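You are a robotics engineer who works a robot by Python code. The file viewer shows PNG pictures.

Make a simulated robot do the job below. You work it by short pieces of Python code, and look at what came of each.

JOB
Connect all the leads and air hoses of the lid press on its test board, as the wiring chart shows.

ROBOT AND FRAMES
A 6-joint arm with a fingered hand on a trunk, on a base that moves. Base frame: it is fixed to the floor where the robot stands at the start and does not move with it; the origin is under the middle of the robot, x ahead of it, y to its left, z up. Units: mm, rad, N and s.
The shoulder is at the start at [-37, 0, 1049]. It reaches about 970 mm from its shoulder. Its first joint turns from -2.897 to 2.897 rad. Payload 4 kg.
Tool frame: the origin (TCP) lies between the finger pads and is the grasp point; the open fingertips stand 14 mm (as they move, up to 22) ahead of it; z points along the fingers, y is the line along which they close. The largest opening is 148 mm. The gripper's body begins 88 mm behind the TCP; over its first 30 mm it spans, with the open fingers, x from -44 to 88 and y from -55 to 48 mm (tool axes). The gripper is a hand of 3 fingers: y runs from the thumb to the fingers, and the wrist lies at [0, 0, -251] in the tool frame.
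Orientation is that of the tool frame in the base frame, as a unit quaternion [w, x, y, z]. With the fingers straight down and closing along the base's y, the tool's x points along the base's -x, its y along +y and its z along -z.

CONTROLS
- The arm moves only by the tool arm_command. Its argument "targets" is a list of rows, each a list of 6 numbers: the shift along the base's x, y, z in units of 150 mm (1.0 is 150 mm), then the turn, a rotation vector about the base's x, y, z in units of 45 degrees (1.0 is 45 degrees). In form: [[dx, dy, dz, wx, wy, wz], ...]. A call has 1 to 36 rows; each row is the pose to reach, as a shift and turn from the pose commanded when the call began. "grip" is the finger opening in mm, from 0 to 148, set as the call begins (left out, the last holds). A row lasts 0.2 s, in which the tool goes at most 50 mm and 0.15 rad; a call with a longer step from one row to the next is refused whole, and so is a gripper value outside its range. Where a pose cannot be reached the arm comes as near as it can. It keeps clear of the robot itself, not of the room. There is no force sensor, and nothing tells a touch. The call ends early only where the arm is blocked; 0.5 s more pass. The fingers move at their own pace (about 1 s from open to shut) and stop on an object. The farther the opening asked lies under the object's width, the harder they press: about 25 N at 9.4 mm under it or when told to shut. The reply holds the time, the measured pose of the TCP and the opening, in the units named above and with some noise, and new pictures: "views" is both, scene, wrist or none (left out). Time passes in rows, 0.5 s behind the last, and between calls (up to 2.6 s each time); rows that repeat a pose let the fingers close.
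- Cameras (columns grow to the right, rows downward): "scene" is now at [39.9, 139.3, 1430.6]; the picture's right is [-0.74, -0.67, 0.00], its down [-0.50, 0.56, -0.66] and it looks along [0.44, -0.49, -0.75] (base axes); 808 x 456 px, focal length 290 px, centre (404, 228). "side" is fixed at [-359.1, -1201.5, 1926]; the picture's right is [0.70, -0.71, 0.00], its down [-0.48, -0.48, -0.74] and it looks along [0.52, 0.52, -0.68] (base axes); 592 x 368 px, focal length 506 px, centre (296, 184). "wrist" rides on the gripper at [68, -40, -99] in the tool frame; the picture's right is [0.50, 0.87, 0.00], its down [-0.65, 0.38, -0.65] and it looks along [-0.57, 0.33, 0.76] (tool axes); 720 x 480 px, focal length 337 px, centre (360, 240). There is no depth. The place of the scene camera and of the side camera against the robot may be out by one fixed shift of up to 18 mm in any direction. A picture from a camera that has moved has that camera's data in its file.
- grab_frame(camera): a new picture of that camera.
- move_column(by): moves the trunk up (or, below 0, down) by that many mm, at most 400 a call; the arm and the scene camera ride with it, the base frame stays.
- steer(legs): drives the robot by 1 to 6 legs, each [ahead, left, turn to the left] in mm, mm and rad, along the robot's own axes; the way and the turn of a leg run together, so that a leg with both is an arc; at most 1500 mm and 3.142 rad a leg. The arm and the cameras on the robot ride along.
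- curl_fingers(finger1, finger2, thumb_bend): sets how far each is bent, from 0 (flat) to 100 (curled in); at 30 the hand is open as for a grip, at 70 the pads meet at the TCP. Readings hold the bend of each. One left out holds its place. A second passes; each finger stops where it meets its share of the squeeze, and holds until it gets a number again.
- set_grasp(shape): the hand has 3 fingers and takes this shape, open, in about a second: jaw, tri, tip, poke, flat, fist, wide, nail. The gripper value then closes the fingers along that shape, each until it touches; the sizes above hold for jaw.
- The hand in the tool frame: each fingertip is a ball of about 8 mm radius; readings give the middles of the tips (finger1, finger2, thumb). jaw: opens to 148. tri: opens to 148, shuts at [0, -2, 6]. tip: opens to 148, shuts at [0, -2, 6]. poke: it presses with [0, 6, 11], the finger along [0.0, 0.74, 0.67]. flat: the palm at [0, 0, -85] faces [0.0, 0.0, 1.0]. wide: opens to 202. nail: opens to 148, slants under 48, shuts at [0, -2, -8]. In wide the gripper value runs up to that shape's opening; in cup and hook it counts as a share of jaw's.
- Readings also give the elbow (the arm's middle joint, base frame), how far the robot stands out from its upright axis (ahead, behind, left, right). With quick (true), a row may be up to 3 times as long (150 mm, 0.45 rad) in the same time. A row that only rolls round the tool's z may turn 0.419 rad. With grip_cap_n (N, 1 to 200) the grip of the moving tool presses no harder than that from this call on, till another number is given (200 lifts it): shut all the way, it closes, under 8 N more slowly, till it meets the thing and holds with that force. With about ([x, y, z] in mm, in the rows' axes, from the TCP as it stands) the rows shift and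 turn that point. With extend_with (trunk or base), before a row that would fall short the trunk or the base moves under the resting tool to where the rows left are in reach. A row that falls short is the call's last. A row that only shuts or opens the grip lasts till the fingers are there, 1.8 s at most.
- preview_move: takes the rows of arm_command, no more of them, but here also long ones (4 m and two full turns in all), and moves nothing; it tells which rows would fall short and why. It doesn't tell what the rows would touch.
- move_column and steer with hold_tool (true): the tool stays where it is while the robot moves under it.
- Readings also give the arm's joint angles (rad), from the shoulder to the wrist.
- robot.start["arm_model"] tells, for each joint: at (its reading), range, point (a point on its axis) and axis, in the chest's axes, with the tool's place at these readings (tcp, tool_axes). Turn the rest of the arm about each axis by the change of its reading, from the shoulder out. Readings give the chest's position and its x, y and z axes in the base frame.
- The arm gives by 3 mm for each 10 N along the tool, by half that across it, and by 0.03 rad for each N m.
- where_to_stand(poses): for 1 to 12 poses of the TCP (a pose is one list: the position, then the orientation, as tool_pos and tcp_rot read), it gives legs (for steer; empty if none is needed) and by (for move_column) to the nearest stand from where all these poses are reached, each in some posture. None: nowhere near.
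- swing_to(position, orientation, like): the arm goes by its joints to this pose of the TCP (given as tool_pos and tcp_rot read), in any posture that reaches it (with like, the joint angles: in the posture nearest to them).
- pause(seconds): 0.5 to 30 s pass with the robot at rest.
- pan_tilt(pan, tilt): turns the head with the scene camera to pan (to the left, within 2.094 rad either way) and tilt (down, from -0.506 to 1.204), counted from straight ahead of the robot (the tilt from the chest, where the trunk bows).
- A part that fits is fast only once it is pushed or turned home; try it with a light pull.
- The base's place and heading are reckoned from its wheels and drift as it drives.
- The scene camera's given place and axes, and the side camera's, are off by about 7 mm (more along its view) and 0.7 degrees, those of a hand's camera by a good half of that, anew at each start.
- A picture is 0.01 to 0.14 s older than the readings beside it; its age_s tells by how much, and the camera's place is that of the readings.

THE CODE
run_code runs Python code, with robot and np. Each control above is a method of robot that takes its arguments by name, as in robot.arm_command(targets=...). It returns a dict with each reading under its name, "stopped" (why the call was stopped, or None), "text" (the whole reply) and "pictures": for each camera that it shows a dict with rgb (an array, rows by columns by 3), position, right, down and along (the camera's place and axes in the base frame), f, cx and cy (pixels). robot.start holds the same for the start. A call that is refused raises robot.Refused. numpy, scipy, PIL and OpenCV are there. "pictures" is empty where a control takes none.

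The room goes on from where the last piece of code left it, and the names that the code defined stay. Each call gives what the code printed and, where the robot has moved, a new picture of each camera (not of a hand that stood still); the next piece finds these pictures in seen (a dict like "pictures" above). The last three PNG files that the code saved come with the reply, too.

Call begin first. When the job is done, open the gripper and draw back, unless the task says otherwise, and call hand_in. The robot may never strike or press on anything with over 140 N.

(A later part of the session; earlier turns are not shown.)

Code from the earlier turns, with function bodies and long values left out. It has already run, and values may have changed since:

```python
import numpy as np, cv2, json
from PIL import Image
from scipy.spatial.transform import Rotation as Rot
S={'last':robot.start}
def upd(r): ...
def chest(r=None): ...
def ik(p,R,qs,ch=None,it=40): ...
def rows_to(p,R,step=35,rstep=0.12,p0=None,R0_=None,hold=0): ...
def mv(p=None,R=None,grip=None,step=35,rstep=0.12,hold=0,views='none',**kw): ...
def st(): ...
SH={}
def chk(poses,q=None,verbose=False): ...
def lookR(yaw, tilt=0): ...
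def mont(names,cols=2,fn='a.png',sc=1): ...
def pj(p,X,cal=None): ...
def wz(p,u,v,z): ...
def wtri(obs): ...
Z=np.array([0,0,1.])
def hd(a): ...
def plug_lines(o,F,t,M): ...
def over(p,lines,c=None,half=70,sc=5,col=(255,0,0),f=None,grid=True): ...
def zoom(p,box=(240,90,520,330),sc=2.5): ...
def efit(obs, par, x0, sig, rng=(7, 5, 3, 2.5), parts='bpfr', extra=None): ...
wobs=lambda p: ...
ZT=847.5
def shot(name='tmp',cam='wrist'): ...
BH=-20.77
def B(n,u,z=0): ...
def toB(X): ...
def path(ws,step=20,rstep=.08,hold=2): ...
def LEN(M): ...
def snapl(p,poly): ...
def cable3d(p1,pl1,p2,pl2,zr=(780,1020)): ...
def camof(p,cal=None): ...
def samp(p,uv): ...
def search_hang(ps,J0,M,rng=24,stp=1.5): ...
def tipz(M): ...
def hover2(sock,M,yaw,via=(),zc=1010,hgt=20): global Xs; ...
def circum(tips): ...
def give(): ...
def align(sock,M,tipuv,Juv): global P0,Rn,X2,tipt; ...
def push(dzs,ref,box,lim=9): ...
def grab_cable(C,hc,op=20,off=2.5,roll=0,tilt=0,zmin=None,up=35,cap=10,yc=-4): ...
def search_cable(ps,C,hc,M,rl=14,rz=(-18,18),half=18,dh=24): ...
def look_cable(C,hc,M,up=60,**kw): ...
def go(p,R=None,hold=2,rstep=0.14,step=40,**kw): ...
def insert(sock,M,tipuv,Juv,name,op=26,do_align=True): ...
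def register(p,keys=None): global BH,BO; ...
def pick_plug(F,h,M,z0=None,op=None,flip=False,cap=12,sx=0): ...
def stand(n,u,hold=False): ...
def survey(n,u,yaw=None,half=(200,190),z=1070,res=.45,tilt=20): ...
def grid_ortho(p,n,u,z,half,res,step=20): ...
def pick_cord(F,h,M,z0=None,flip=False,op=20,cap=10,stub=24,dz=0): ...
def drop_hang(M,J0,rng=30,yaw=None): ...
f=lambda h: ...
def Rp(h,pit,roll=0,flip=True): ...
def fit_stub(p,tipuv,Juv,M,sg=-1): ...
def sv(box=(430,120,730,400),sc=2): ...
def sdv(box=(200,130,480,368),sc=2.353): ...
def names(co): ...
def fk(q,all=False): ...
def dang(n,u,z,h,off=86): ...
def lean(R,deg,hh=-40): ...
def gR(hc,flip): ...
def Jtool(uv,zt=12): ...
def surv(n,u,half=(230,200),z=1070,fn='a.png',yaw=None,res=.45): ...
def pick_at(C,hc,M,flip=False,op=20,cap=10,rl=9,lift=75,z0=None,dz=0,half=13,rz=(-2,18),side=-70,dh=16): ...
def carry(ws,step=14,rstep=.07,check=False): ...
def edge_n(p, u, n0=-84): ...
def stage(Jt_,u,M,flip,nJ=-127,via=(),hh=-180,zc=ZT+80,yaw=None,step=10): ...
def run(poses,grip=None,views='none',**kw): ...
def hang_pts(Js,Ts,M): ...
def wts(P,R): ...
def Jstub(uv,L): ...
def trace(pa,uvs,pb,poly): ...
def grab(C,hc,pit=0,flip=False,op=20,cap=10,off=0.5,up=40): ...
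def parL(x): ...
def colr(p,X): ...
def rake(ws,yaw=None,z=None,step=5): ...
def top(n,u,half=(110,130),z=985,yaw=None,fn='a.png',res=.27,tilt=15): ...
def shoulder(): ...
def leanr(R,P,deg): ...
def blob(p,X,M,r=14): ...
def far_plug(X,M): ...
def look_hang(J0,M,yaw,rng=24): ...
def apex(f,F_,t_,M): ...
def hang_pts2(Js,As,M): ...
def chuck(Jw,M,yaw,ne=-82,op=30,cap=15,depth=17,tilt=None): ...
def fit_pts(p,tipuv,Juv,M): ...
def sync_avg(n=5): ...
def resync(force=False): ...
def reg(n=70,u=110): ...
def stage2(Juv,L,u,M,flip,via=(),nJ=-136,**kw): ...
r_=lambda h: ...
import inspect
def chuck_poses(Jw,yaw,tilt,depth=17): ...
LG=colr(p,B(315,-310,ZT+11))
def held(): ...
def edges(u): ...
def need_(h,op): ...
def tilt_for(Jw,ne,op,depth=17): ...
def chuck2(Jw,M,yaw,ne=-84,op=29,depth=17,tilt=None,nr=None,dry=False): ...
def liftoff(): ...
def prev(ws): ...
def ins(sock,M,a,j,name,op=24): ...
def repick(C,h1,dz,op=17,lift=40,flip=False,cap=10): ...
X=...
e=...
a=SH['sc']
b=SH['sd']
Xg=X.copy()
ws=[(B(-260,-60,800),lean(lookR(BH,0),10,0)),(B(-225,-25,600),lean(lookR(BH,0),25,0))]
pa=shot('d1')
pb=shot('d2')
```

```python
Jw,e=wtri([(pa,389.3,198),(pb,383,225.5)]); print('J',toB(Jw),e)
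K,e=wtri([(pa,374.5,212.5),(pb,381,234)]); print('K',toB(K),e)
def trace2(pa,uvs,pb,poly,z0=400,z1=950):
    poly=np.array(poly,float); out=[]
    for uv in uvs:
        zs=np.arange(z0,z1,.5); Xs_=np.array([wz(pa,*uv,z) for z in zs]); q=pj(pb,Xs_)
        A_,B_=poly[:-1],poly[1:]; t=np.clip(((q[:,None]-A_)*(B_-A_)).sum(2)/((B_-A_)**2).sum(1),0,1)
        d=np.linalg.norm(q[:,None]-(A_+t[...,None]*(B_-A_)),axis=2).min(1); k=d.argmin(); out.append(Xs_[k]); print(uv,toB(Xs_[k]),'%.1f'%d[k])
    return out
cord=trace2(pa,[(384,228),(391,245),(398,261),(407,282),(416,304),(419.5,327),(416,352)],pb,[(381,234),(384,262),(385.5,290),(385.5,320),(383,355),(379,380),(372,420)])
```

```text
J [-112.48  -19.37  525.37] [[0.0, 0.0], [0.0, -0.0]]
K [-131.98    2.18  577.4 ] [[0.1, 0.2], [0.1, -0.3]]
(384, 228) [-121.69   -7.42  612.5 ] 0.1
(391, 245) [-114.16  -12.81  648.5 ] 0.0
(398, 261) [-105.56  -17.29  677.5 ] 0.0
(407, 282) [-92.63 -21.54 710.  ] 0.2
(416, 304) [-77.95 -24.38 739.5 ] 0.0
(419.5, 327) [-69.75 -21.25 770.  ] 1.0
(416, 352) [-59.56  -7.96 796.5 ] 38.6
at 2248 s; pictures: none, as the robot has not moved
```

```python
def leanh(R,deg,h): return Rot.from_rotvec(hd(h+90)*np.radians(deg)).as_matrix()@R   # top of the hand leans toward heading h
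def plan(ws,q=None,p0=None,R0=None,step=15,rstep=.06):
    ps=[];p0=S['p'] if p0 is None else p0;R0=S['R'] if R0 is None else R0
    for p,R in ws:
        ps+=rows_to(p,R,step,rstep,p0=p0,R0_=R0);p0,R0=ps[-1]
    return ps
print(-leanh(lookR(BH,0),26,BH+120)[:,2]@hd(BH+120))
for yw in (-15,-45,-135):
  for th in (100,120,140):
    R=leanh(lookR(BH+yw,0),26,BH+th); ax=R[:,2]; G=Jw-Z*17-ax*7.5
    ws=[(B(-290,-120,790),lookR(BH+yw,0)),(G-ax*260-hd(BH)*60,R),(G-ax*120,R),(G,R)]
    c=chk(plan(ws)); t_,Rt,pts,axs=fk(c[2],True); cc,C_=chest()
    print(yw,th,'%.2f %.2f'%c[:2],c[2].round(2),'elbow',toB(cc+C_@pts[3]).round(),'wrist',toB(cc+C_@pts[5]).round())
```

```text
0.4383711467890774
-15 100 0.24 0.14 [-0.3   1.29  0.    1.33 -0.94  0.64  0.36] elbow [-275.  -70. 1052.] wrist [-132. -131.  740.]
-15 120 0.24 0.18 [-0.3   1.24  0.    1.5  -1.36  0.51  0.81] elbow [-275.  -67. 1068.] wrist [-169. -117.  740.]
-15 140 0.24 0.24 [-0.27  1.22  0.    1.63 -1.91  0.44  1.35] elbow [-272.  -56. 1078.] wrist [-199.  -92.  740.]
-45 100 0.24 0.14 [-0.3   1.29  0.    1.33 -0.94  0.64  0.89] elbow [-275.  -70. 1052.] wrist [-132. -131.  740.]
-45 120 0.24 0.18 [-0.3   1.24  0.    1.5  -1.36  0.51  1.33] elbow [-275.  -67. 1068.] wrist [-169. -117.  740.]
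-45 140 0.24 0.24 [-0.27  1.22  0.    1.63 -1.91  0.44  1.88] elbow [-272.  -56. 1078.] wrist [-199.  -92.  740.]
-135 100 0.24 0.14 [-0.3   1.29  0.    1.33 -0.94  0.64  2.46] elbow [-275.  -70. 1052.] wrist [-132. -131.  740.]
-135 120 0.09 0.18 [-0.3   1.24  0.    1.5  -1.36  0.51  2.9 ] elbow [-275.  -67. 1068.] wrist [-169. -117.  740.]
-135 140 -0.49 0.24 [-0.27  1.22  0.    1.63 -1.91  0.44  3.45] elbow [-272.  -56. 1078.] wrist [-199.  -92.  740.]
at 2248 s; pictures: none, as the robot has not moved
```

```python
R=leanh(lookR(BH-15,0),26,BH+120); ax=R[:,2]; G=Jw-Z*17-ax*7.5
dl=hd(BH+120)
ws=[(B(-290,-120,790),lookR(BH-15,0)),(G-ax*200-hd(BH)*70+dl*20,R),(G-ax*80+dl*40,R)]
prev(ws+[(G,R)])
run(path(ws,step=20,rstep=.07,hold=5),grip=50); sync_avg(3); pc=shot('d3'); st()
Image.fromarray(over(pc,plug_lines(camof(pc)[0],Jw-Z*35,-Z,LG),half=60,sc=6)).save('a.png')
```

```text
every row is in reach
fingertips at the last pose, as now bent (base frame): [[285.0, 1.0, 479.0], [335.0, -102.0, 532.0], [209.0, -92.0, 518.0]]
sync [-0.54  0.92 -0.91] [-0.09  0.34 -0.2 ]
t 2255.8 pos [264.7  12.3 586.1] err [-0.07 -0.    0.  ] rerr [-0. -0. -0.] g 50.0 q [-0.45, 1.066, 0.0, 1.679, -1.25, 0.565, 0.843]
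at 2256 s; pictures: scene, wrist, side, a.png
```

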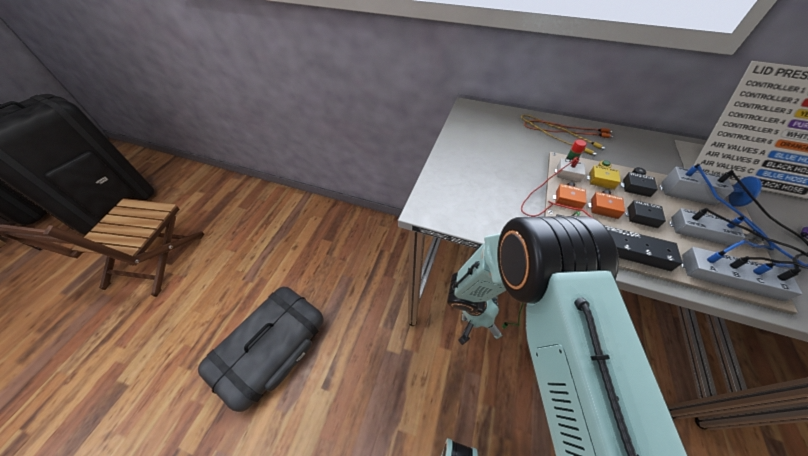

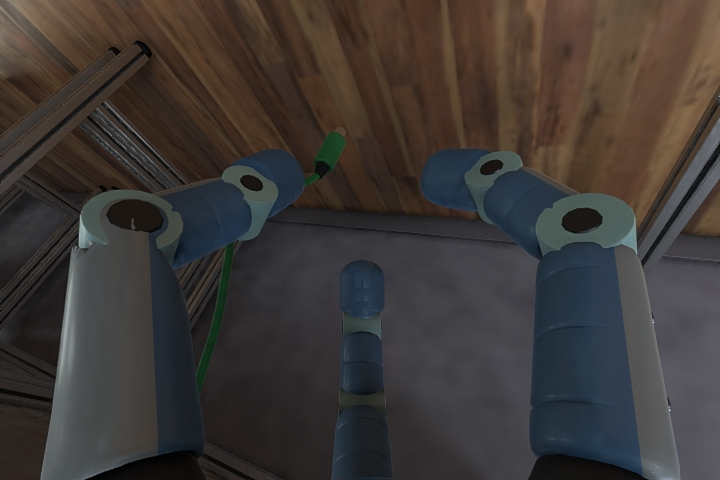

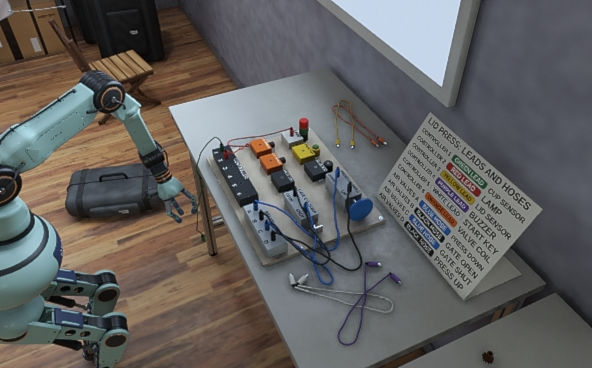

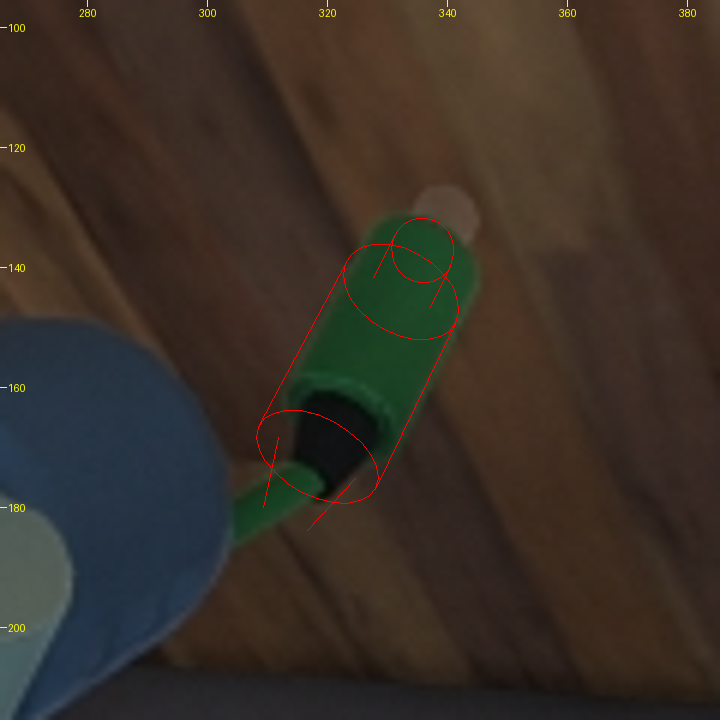

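```python
mv(G-ax*10+dl*65-hd(BH)*15,step=12,hold=5); resync(); pd=shot('d4')
Image.fromarray(over(pd,plug_lines(camof(pd)[0],Jw-Z*35,-Z,LG),half=60,sc=6)).save('a.png')
```

```text
at 2258 s; pictures: scene, wrist, side, a.png
```

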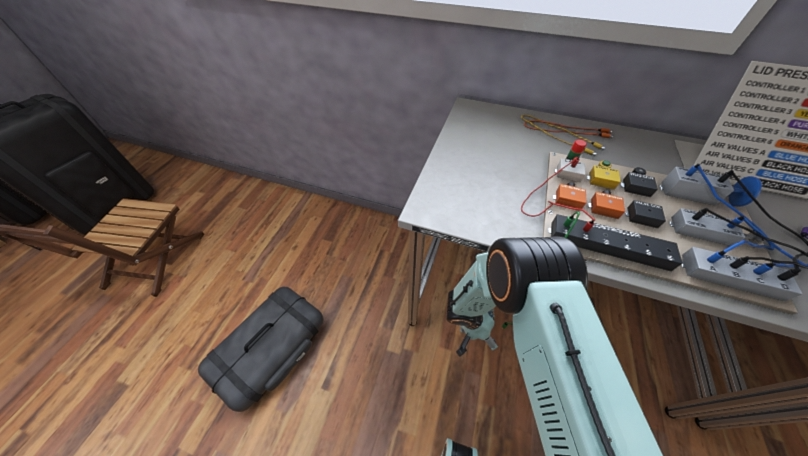

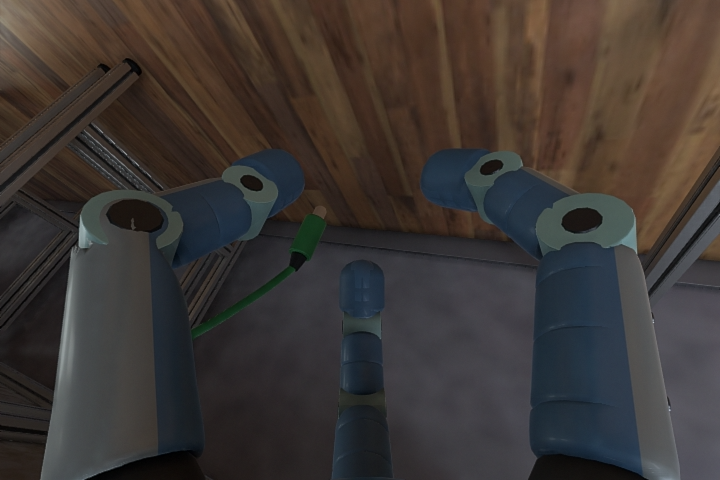

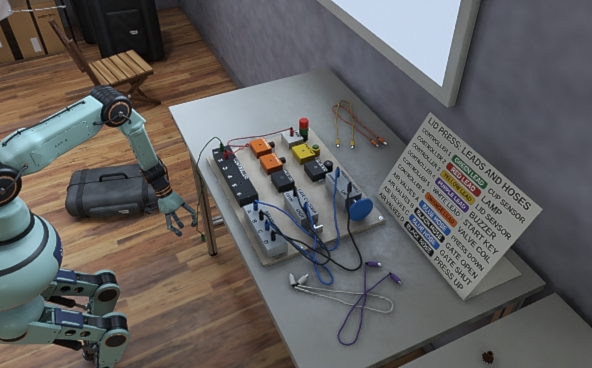

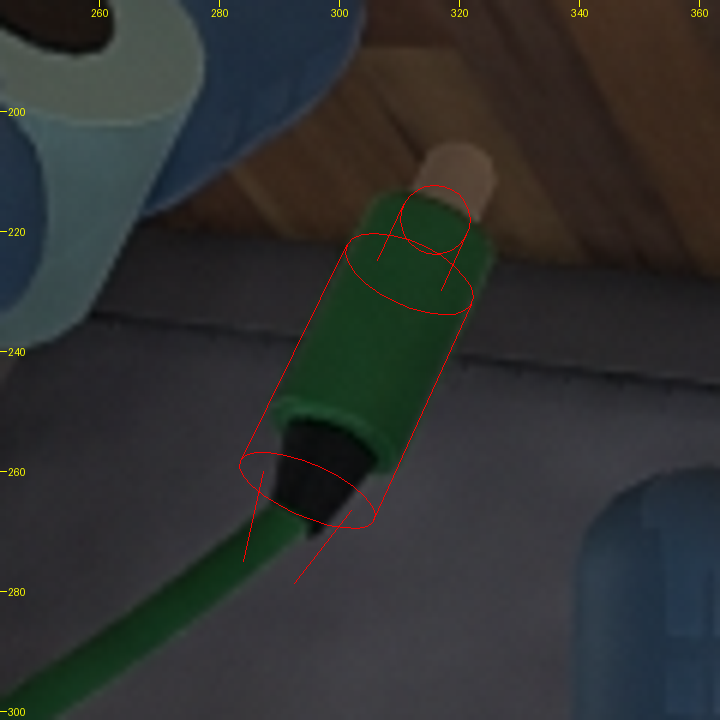

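```python
T1,e=wtri([(pc,339.5,131.7),(pd,320,211)]); J1,e2=wtri([(pc,316.5,176),(pd,292.5,267.5)]); print(toB(T1),e,toB(J1),e2)
Jw=(J1+T1+Z*45)/2; G=Jw-Z*18-ax*7.5; gap=R@np.array([-.866,-.5,0]); print(toB(Jw),'gap heading',np.degrees(np.arctan2(gap[1],gap[0]))-BH)
mv(G-gap*55,step=10,hold=1); mv(G-gap*20,step=5,hold=3); im1=zoom(shot(),(200,100,460,400),2); mv(G,step=4,hold=4); p=shot('d5'); im2=zoom(p,(200,100,460,400),2); mont([im1,im2])
```

```text
[-112.56  -19.91  477.46] [[-0.1, -0.0], [0.1, 0.0]] [-110.69  -17.89  518.36] [[-0.1, -0.0], [0.1, 0.0]]
[-111.62  -18.9   520.41] gap heading -76.60120976794781
at 2264 s; pictures: scene, wrist, side, a.png
```

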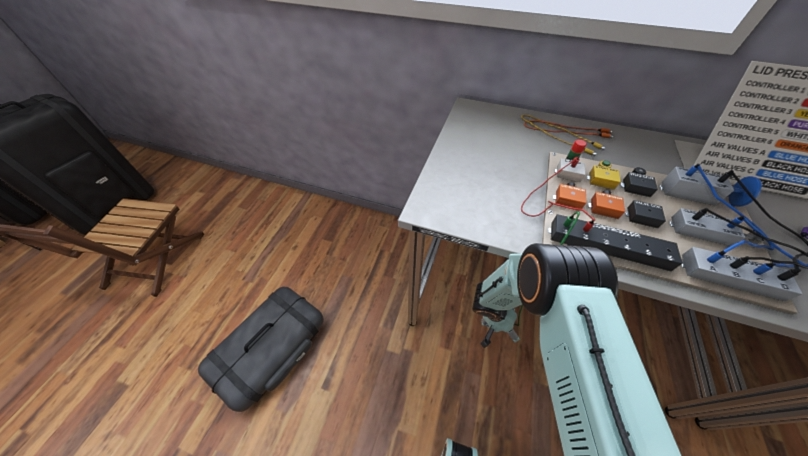

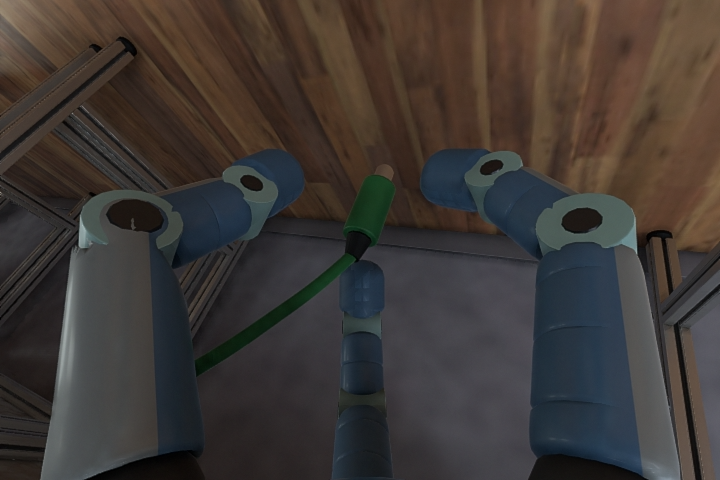

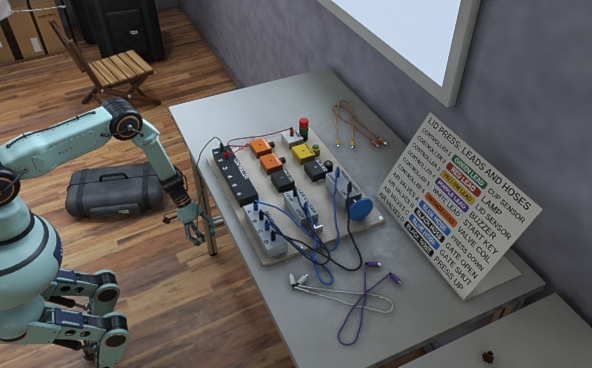

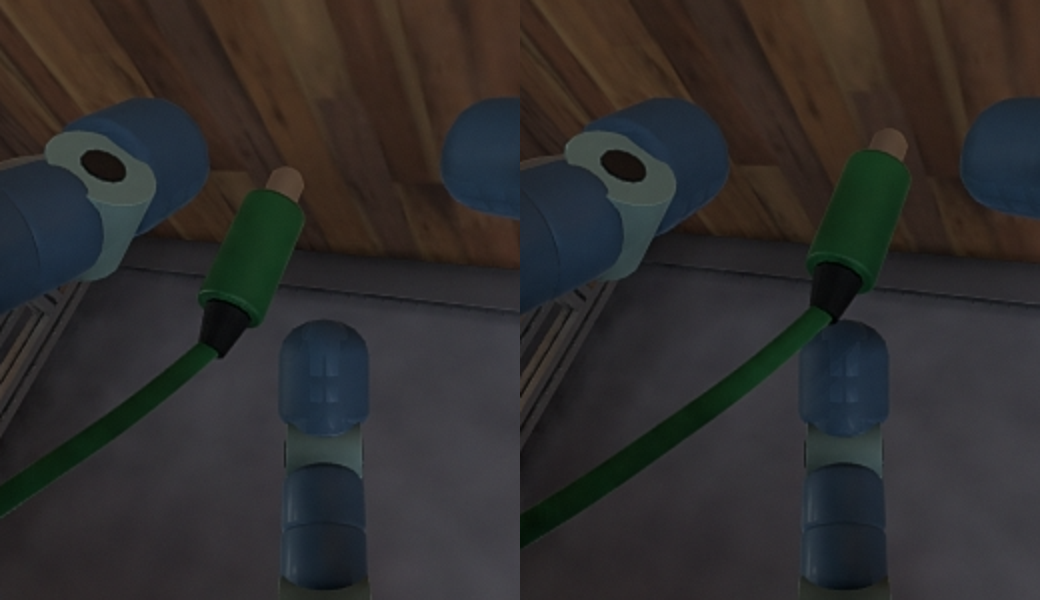

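```python
p=SH['d5']
x,e_=efit([wobs(p)],lambda x:(np.array(x),-Z,LG),Jw-Z*35,[4,4,4],parts='bfr'); print(x-(Jw-Z*35), 'barrel centre in tool',S['R'].T@(x+Z*17-S['p']))
T2,e=wtri([(pc,339.5,131.7),(pd,320,211),(p,384,171)]); print(toB(T2),e, S['R'].T@(T2+Z*25-S['p']))
Image.fromarray(over(p,plug_lines(camof(p)[0],x,-Z,LG),half=70,sc=6)).save('a.png')
```

```text
[ 0.34  0.87 -1.16] barrel centre in tool [1.06 0.83 8.18]
[-113.17  -20.4   477.83] [[0.0, -0.4], [0.2, -0.1], [-0.3, 0.8]] [ 1.77 -0.09  6.23]
at 2264 s; pictures: a.png
```

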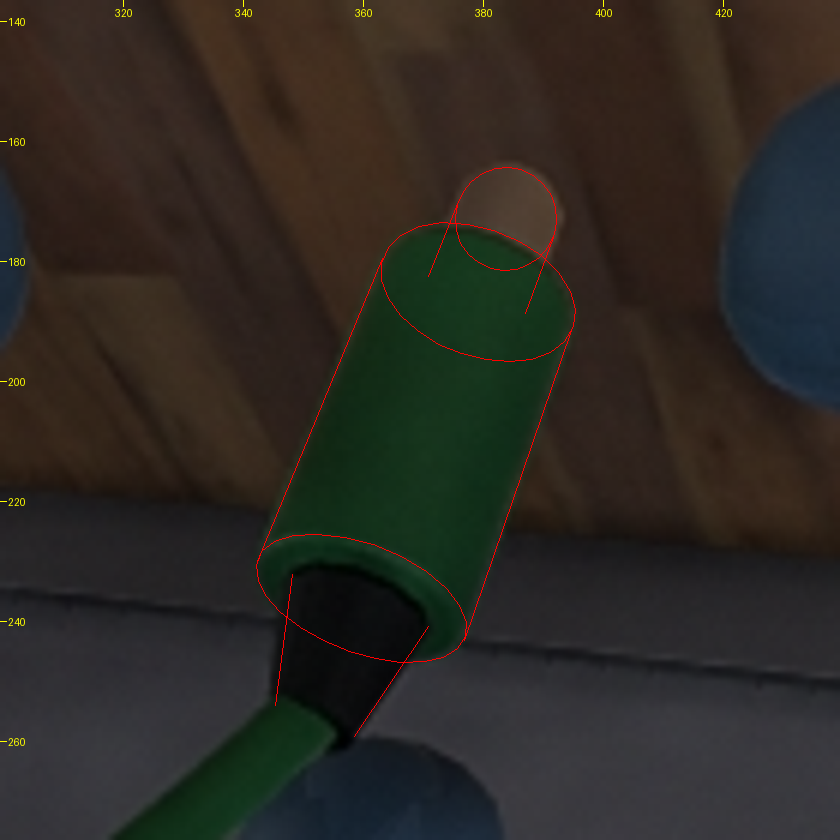

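```python
mv(S['p']+S['R']@[1.2,.5,0],hold=2); ims=[]
for g in (26,20,16,0):
    mv(grip=g,hold=4,grip_cap_n=15)
print(S['last']['fingertips'],S['last']['grip_width'],circum(S['last']['fingertips'])); ims.append(over(shot('ch0'),[],c=(362,215),half=60,sc=4))
if np.linalg.norm(circum(S['last']['fingertips']))<3 and S['last']['grip_width']>10:
  for k in range(6):
    mv(grip=14,hold=2); mv(grip=0,hold=4,grip_cap_n=22)
    if k%3==2: ims.append(over(shot('ch0'),[],c=(362,215),half=60,sc=4)); print(S['last']['fingertips'],S['last']['grip_width'],circum(S['last']['fingertips']))
mont(ims,3)
```

```text
[[10.0, 6.1, 5.4], [-12.0, 5.8, 6.4], [0.2, -11.9, 6.2]] 9.2 [-0.92  0.38]
at 2272 s; pictures: scene, wrist, side, a.png
```

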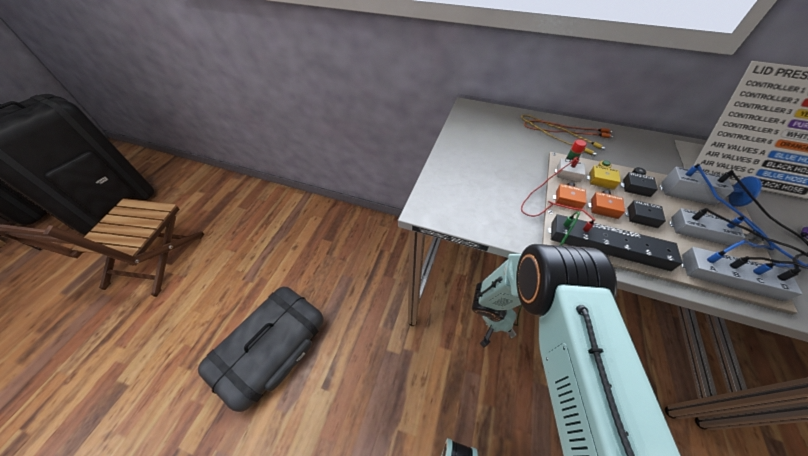

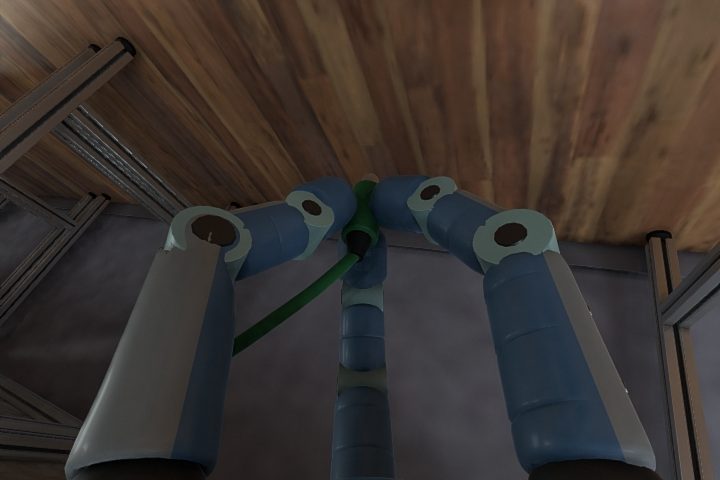

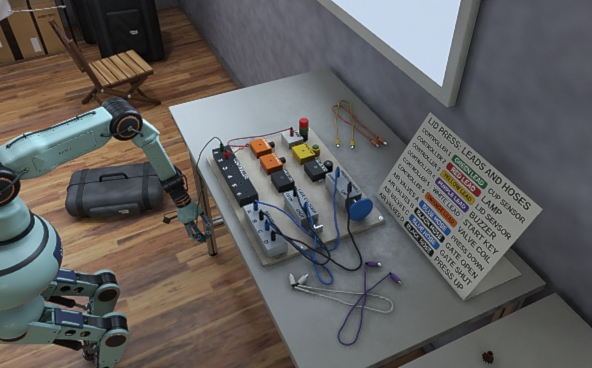

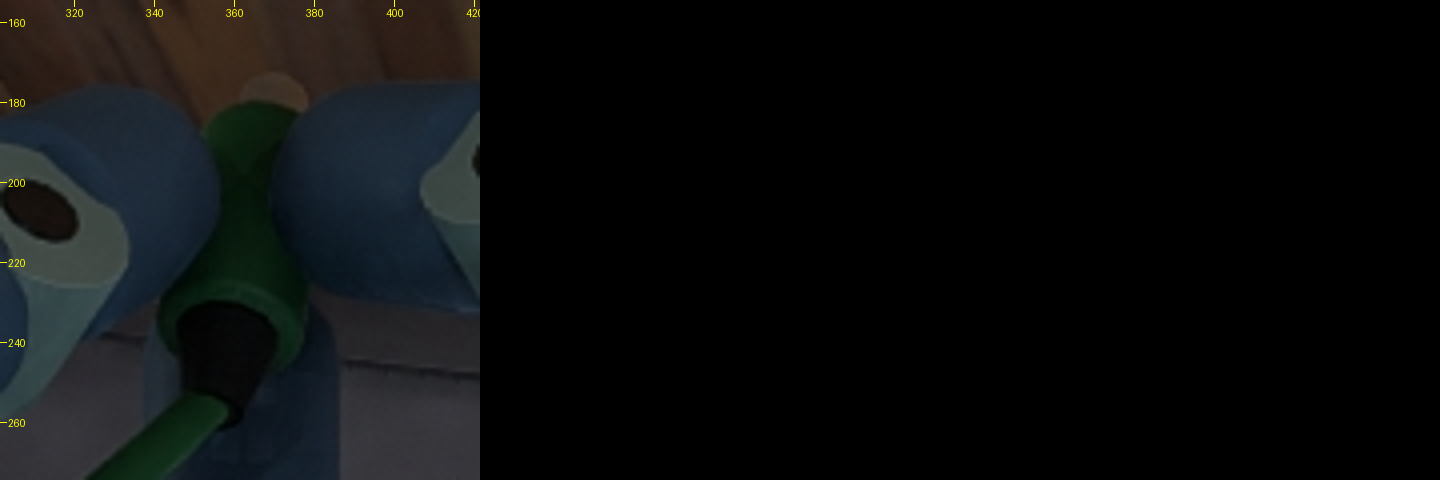

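```python
ims=[]
for k in range(9):
    mv(grip=14,hold=2); mv(grip=0,hold=4,grip_cap_n=22)
    if k%3==2: ims.append(over(shot('ch0'),[],c=(362,215),half=60,sc=4)); print(S['last']['fingertips'],S['last']['grip_width'],circum(S['last']['fingertips']))
mont(ims,3)
```

```text
[[10.4, 5.5, 4.0], [-9.9, 5.7, 5.0], [-0.1, -10.8, 3.8]] 13.3 [0.2  0.54]
[[10.8, 5.2, 4.3], [-10.5, 6.2, 4.2], [0.1, -12.1, 2.8]] 14.3 [-0.12 -0.01]
[[10.6, 5.0, 4.1], [-10.0, 6.4, 4.9], [0.3, -11.6, 4.2]] 15.1 [-0.08  0.13]
at 2295 s; pictures: scene, wrist, side, a.png
```

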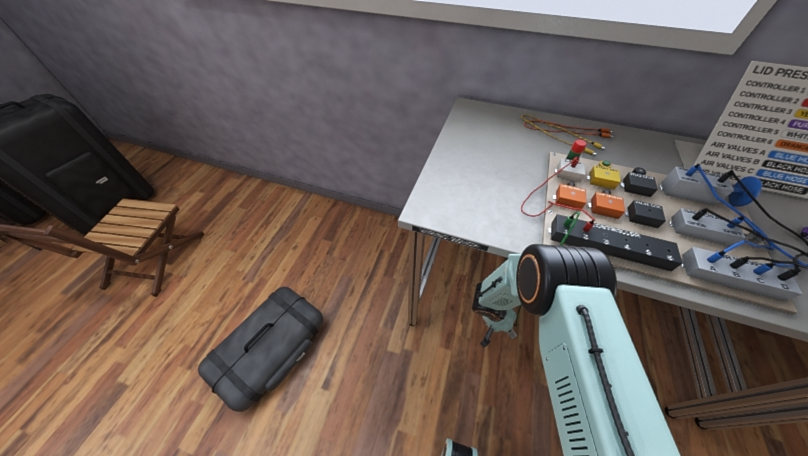

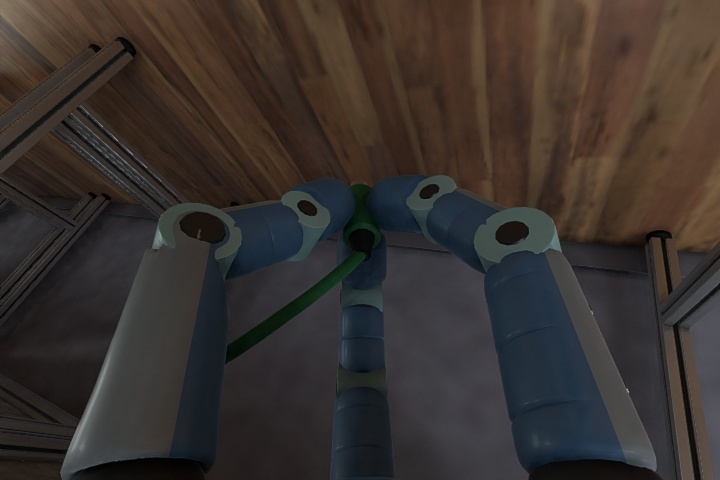

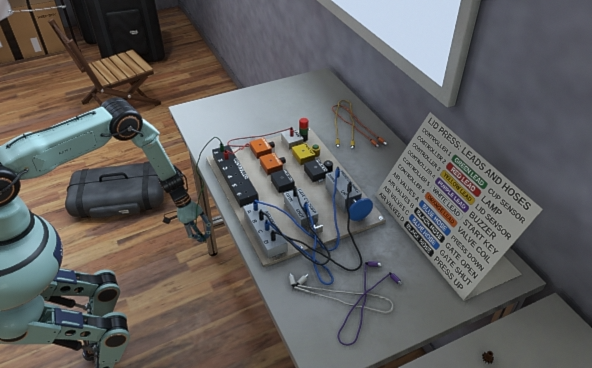

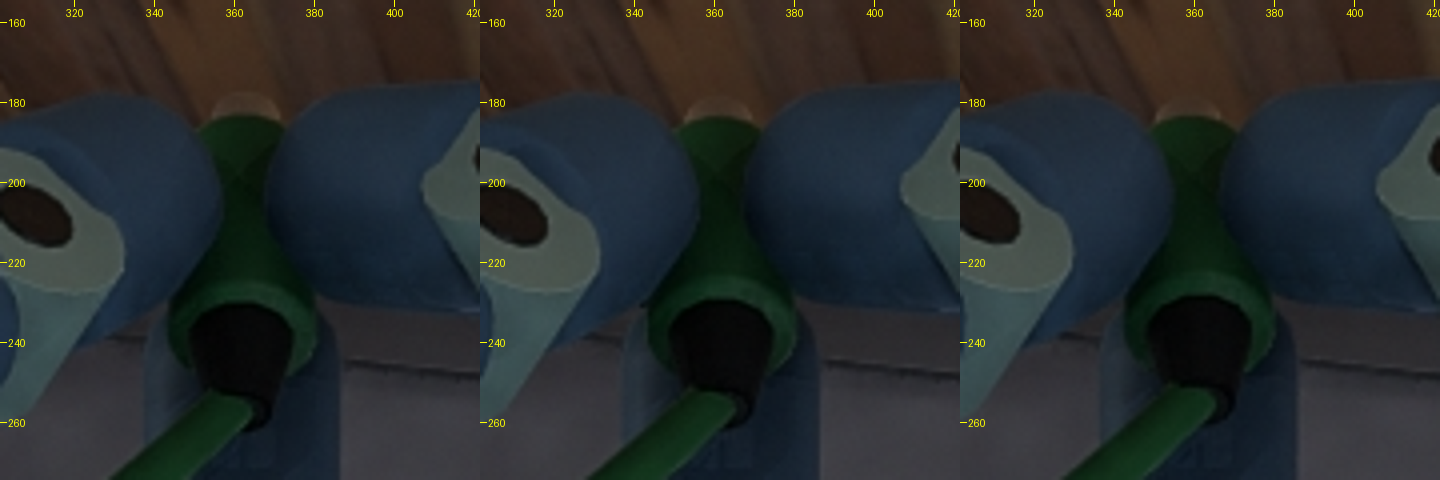

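```python
ws=[(B(-160,-90,570),R),(B(-185,-200,720),leanh(lookR(BH-15,0),18,BH+110)),(B(-175,-260,880),leanh(lookR(BH-20,0),6,BH+100)),(B(-150,-280,970),lookR(BH-30,0))]
prev(ws); print(chk(plan(ws)))
run(path(ws,step=12,rstep=.05,hold=3)); print(S['last']['fingertips'])
```

```text
every row is in reach
fingertips at the last pose, as now bent (base frame): [[340.0, 201.0, 967.0], [344.0, 182.0, 967.0], [324.0, 189.0, 967.0]]
(np.float64(0.8200643240717664), np.float64(0.05367342775799311), array([-0.62,  0.48,  0.  ,  1.37, -0.11,  1.15,  0.14]))
[[10.6, 5.0, 4.1], [-10.0, 6.4, 4.9], [0.3, -11.6, 4.2]]
at 2305 s; pictures: scene, wrist, side
```

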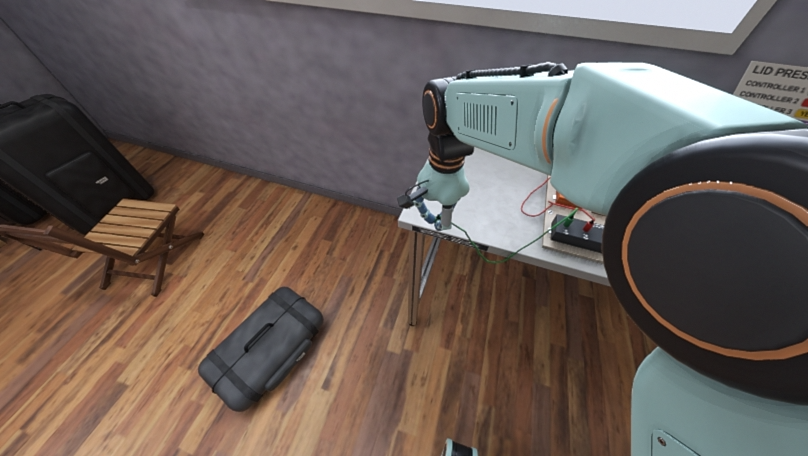

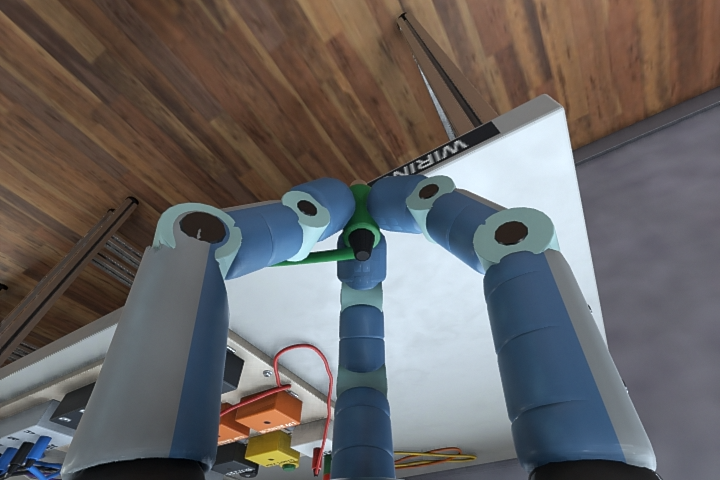

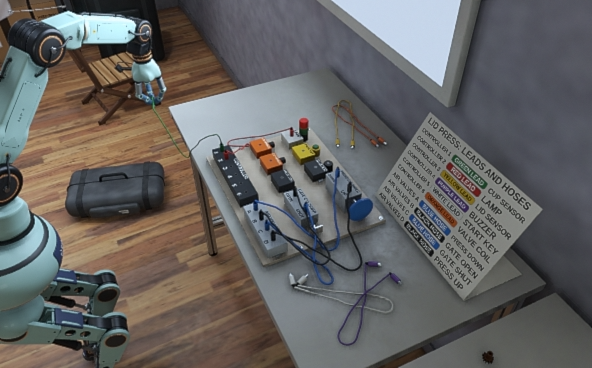

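```python
run(path([(B(-130,-320,1040),lookR(BH-35,0))],step=12)); stand(-380,0,hold=True); sync_avg(3)
run(path([(B(0,-340,1030),lookR(BH-45,0)),(B(150,-290,1000),lookR(BH-75,0)),(B(170,-150,1000),lookR(BH-100,0))],step=14,hold=3)); print(S['last']['fingertips']); st()
```

```text
stand [-384.94    0.47    0.  ] -0.373
sync [ 1.8 -0.4 -0.5] [ 0.   -0.   -0.11]
[[10.6, 5.0, 4.1], [-10.0, 6.4, 4.9], [0.3, -11.6, 4.2]]
t 2321.3 pos [ 587.8  -45.2 1001.9] err [-0.11  1.12  1.9 ] rerr [0.11 0.03 0.14] g 15.1 q [-0.271, 0.517, 0.0, 1.168, -0.049, 1.285, 0.972]
at 2321 s; pictures: scene, wrist, side
```

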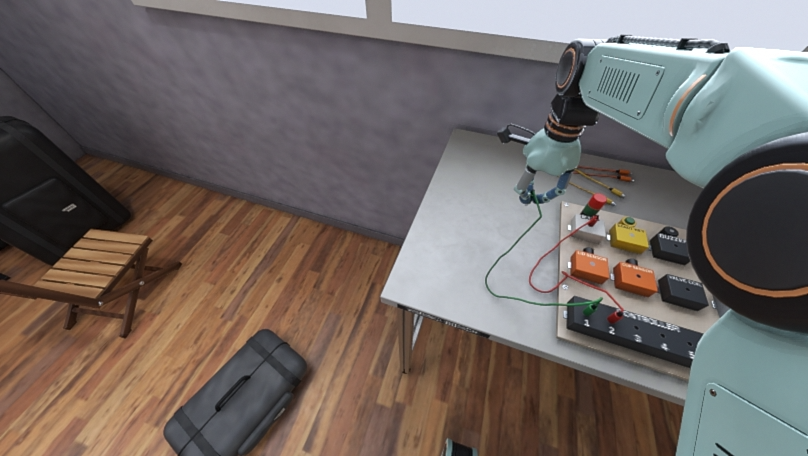

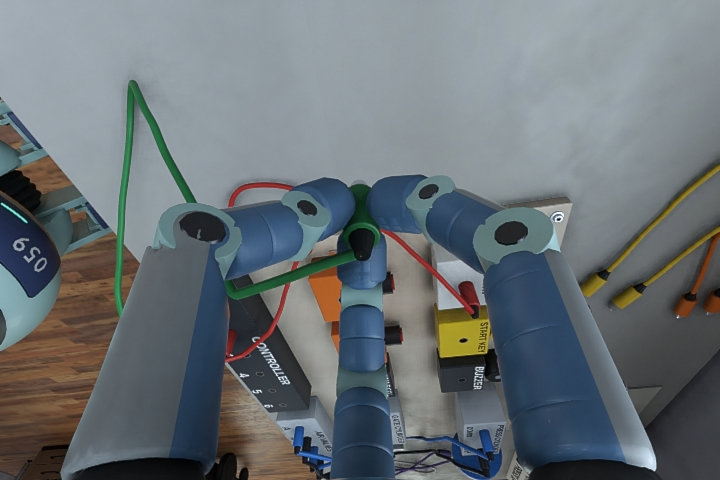

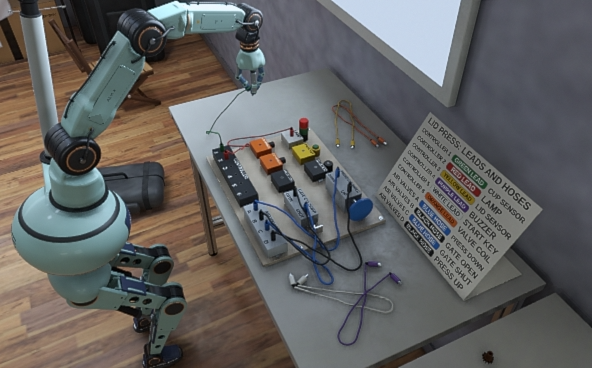

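```python
im=hover2('cup',LG,BH-165,via=[(B(110,-20,1005),BH-140)],zc=1000); Image.fromarray(im).save('a.png')
```

```text
t 2326.2 pos [ 452.  -269.1  946.5] err [-1.13  0.95  0.7 ] rerr [ 0.04 -0.25  0.07] g 15.1 q [0.206, 0.412, 0.0, 1.515, 0.045, 1.035, 1.604]
[[10.6, 5.0, 4.1], [-10.0, 6.4, 4.9], [0.3, -11.6, 4.2]]
socket vs map [-1.3 -0.9  0. ] 66
at 2326 s; pictures: scene, wrist, side, a.png
```

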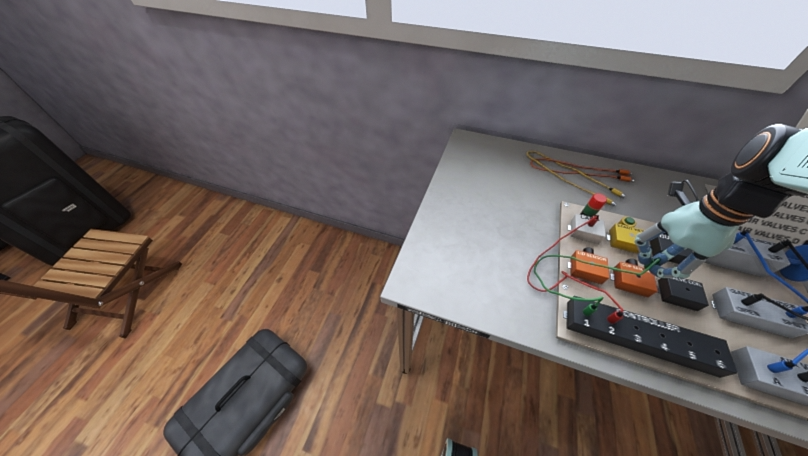

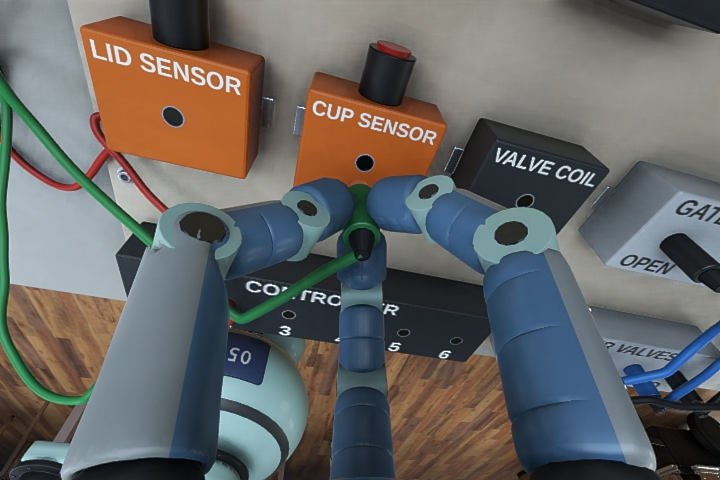

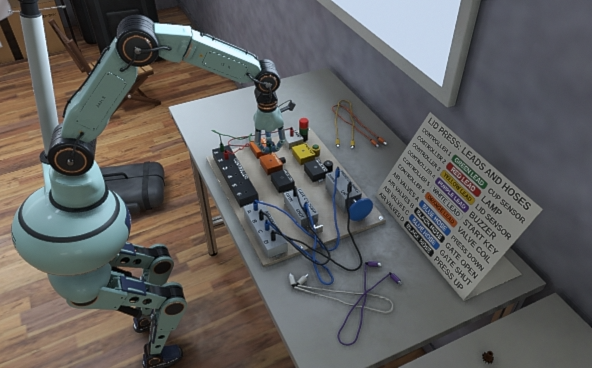

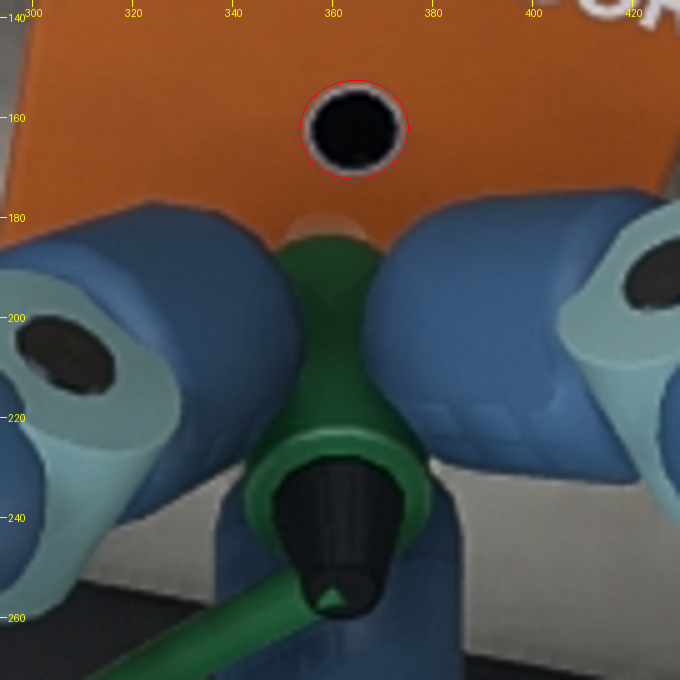

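```python
src=inspect.getsource(insert).replace("rch+e0+2.2","rch+e0+3.3"); exec(src,globals())
ins('cup',LG,(359.2,183.3),(362,254.5),'green')
```

```text
chuck [-0.77 -0.97 15.8   1.59 -0.06] c0 [-0.08  0.13] tip [-0.8  -1.71 34.09] cost 0.9
again [ 0.7 -0.3  0. ] 56
-1:-0.6/0.4 -4:-2.4/1.6 -7:-4.2/2.8 -10:-5.3/4.7 -13:-7.8/5.2 -16:-10.6/5.4 -18.5:-12.2/6.3 -21:-12.6/8.4 cone [1.  2.6] centre [-0.08  0.13]
pull: give -1.3 cone [ 0.6 -0.1]
seated face vs socket [ 0.07  0.16 -1.57]
{'A': 'blue1', 'down': 'blue1', 'C': 'blue2', 'shut': 'blue2', 'up': 'black1', 'D': 'black1', 'open': 'black2', 'B': 'black2', 'lamp': 'red', 'c2': 'red', 'c1': 'green', 'cup': 'green'}
at 2345 s; pictures: scene, wrist, side, b.png, a.png
```

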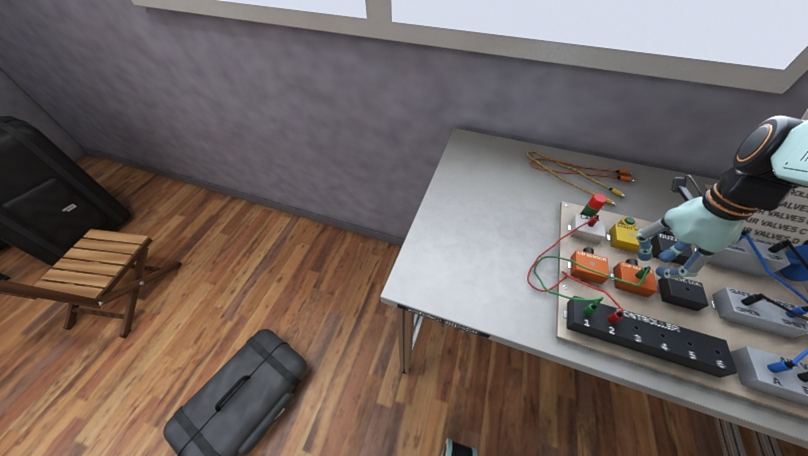

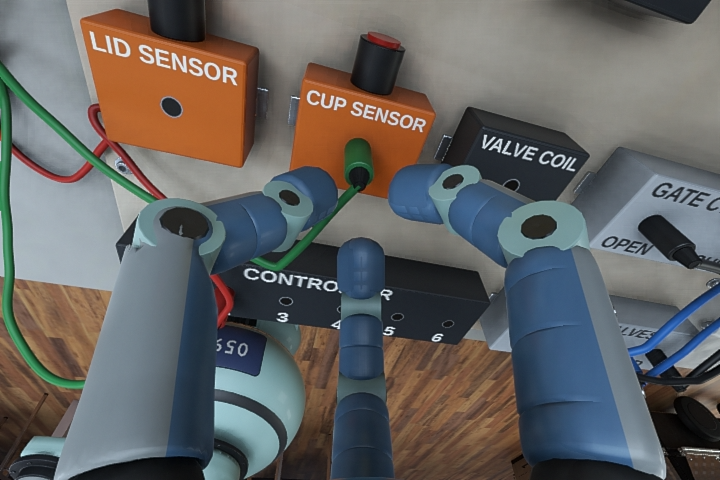

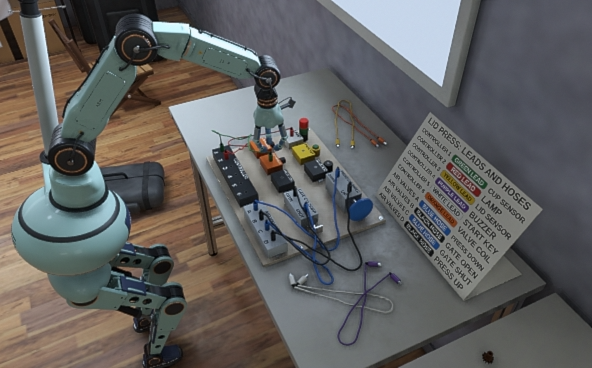

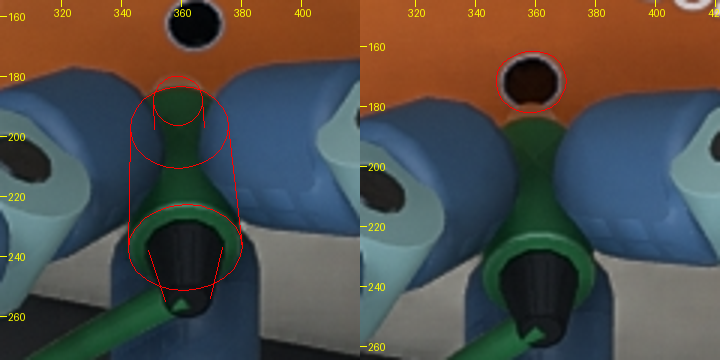

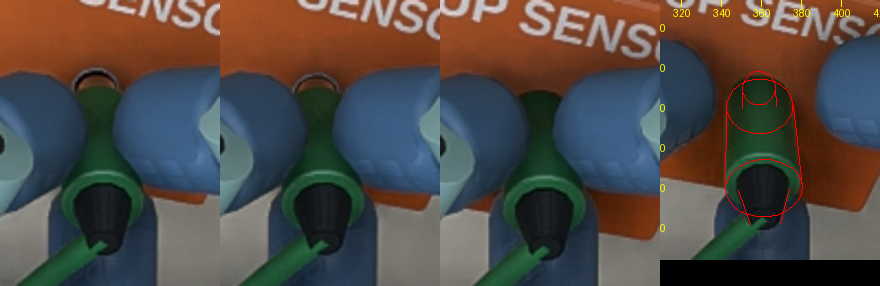

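```python
mv(np.r_[S['p'][:2],1070],step=15); go(B(60,0,1090),lookR(BH,0)); stand(-200,-30); sync_avg(3); reg(n=150,u=130)
surv(440,0,half=(160,210),res=.4)
```

```text
stand [-201.83  -32.1     0.  ] -0.379
sync [0.1 0.  0.2] [-0.  0.  0.]
sync [ 0.23 -0.93  1.6 ] [-0.09 -0.07 -0.19]
register 3 shift [-1.7  -1.17] turn -0.13
Traceback (most recent call last):
  File "code243", line 2, in <module>
    surv(440,0,half=(160,210),res=.4)
    ~~~~^^^^^^^^^^^^^^^^^^^^^^^^^^^^^
  File "code116", line 4, in surv
    im=survey(n,u,half=half,z=z,yaw=yaw,res=res); Image.fromarray(im).save(fn)
  File "code82", line 5, in survey
    go(B(n-30,u,z),lookR(BH if yaw is None else yaw,tilt),hold=3); resync(); a=shot('pr0')
    ~~^^^^^^^^^^^^^^^^^^^^^^^^^^^^^^^^^^^^^^^^^^^^^^^^^^^^^^^^^^^
  File "code72", line 8, in go
    if c2[0]<0.03 or c2[1]>0.6: raise Exception('bad path %s %s'%(c,c2))
                                ^^^^^^^^^^^^^^^^^^^^^^^^^^^^^^^^^^^^^^^^
Exception: bad path (-9, np.float64(0.32423865804049823), array([ 0.05,  0.72,  0.  ,  0.69, -0.01,  1.89, -1.1 ])) (-9, np.float64(0.22996207989604345), array([ 0.05,  0.96,  0.  ,  0.19, -0.01,  2.16, -1.1 ]))
at 2362 s; pictures: scene, wrist, side
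```

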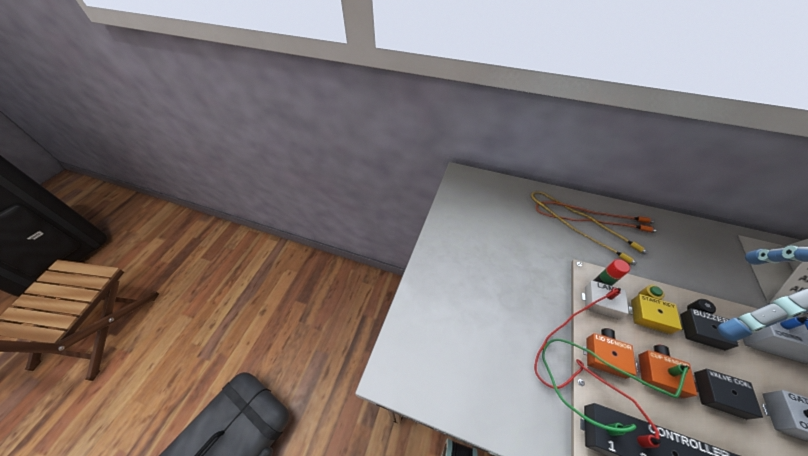

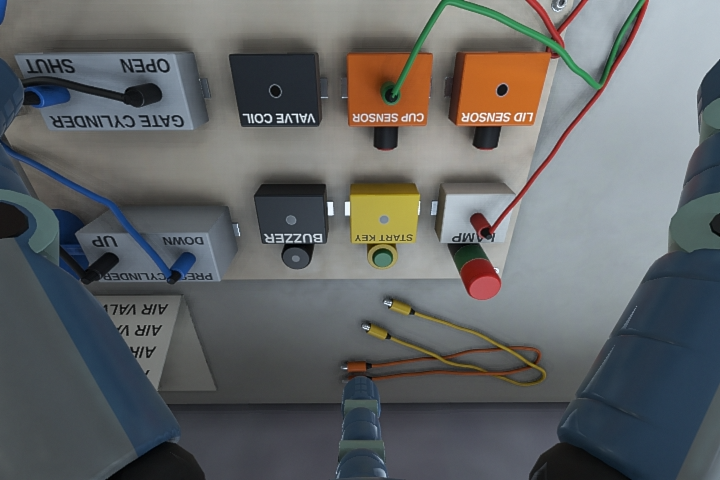

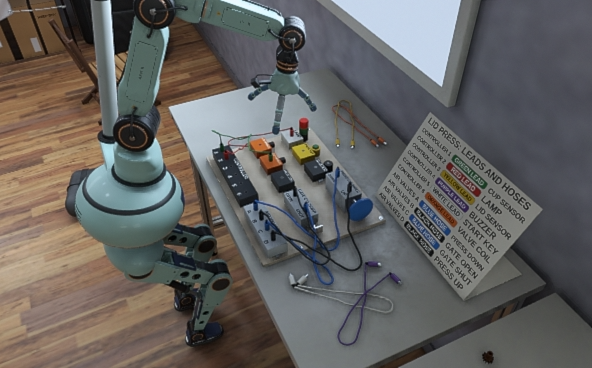

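```python
go(B(370,-10,1010),lookR(BH,5),hold=4); resync(); p=shot('pr0')
Image.fromarray(grid_ortho(p,460,0,ZT+4,(125,190),.3)).save('a.png'); upd(robot.set_grasp(shape='jaw')); st()
```

```text
t 2365.2 pos [ 721.8 -251.1 1010.6] err [-0.46 -0.24  0.6 ] rerr [ 0.26  0.2  -0.08] g 148.0 q [0.037, 0.574, 0.0, 1.03, 0.007, 1.452, -1.086]
at 2365 s; pictures: scene, wrist, side, a.png
```

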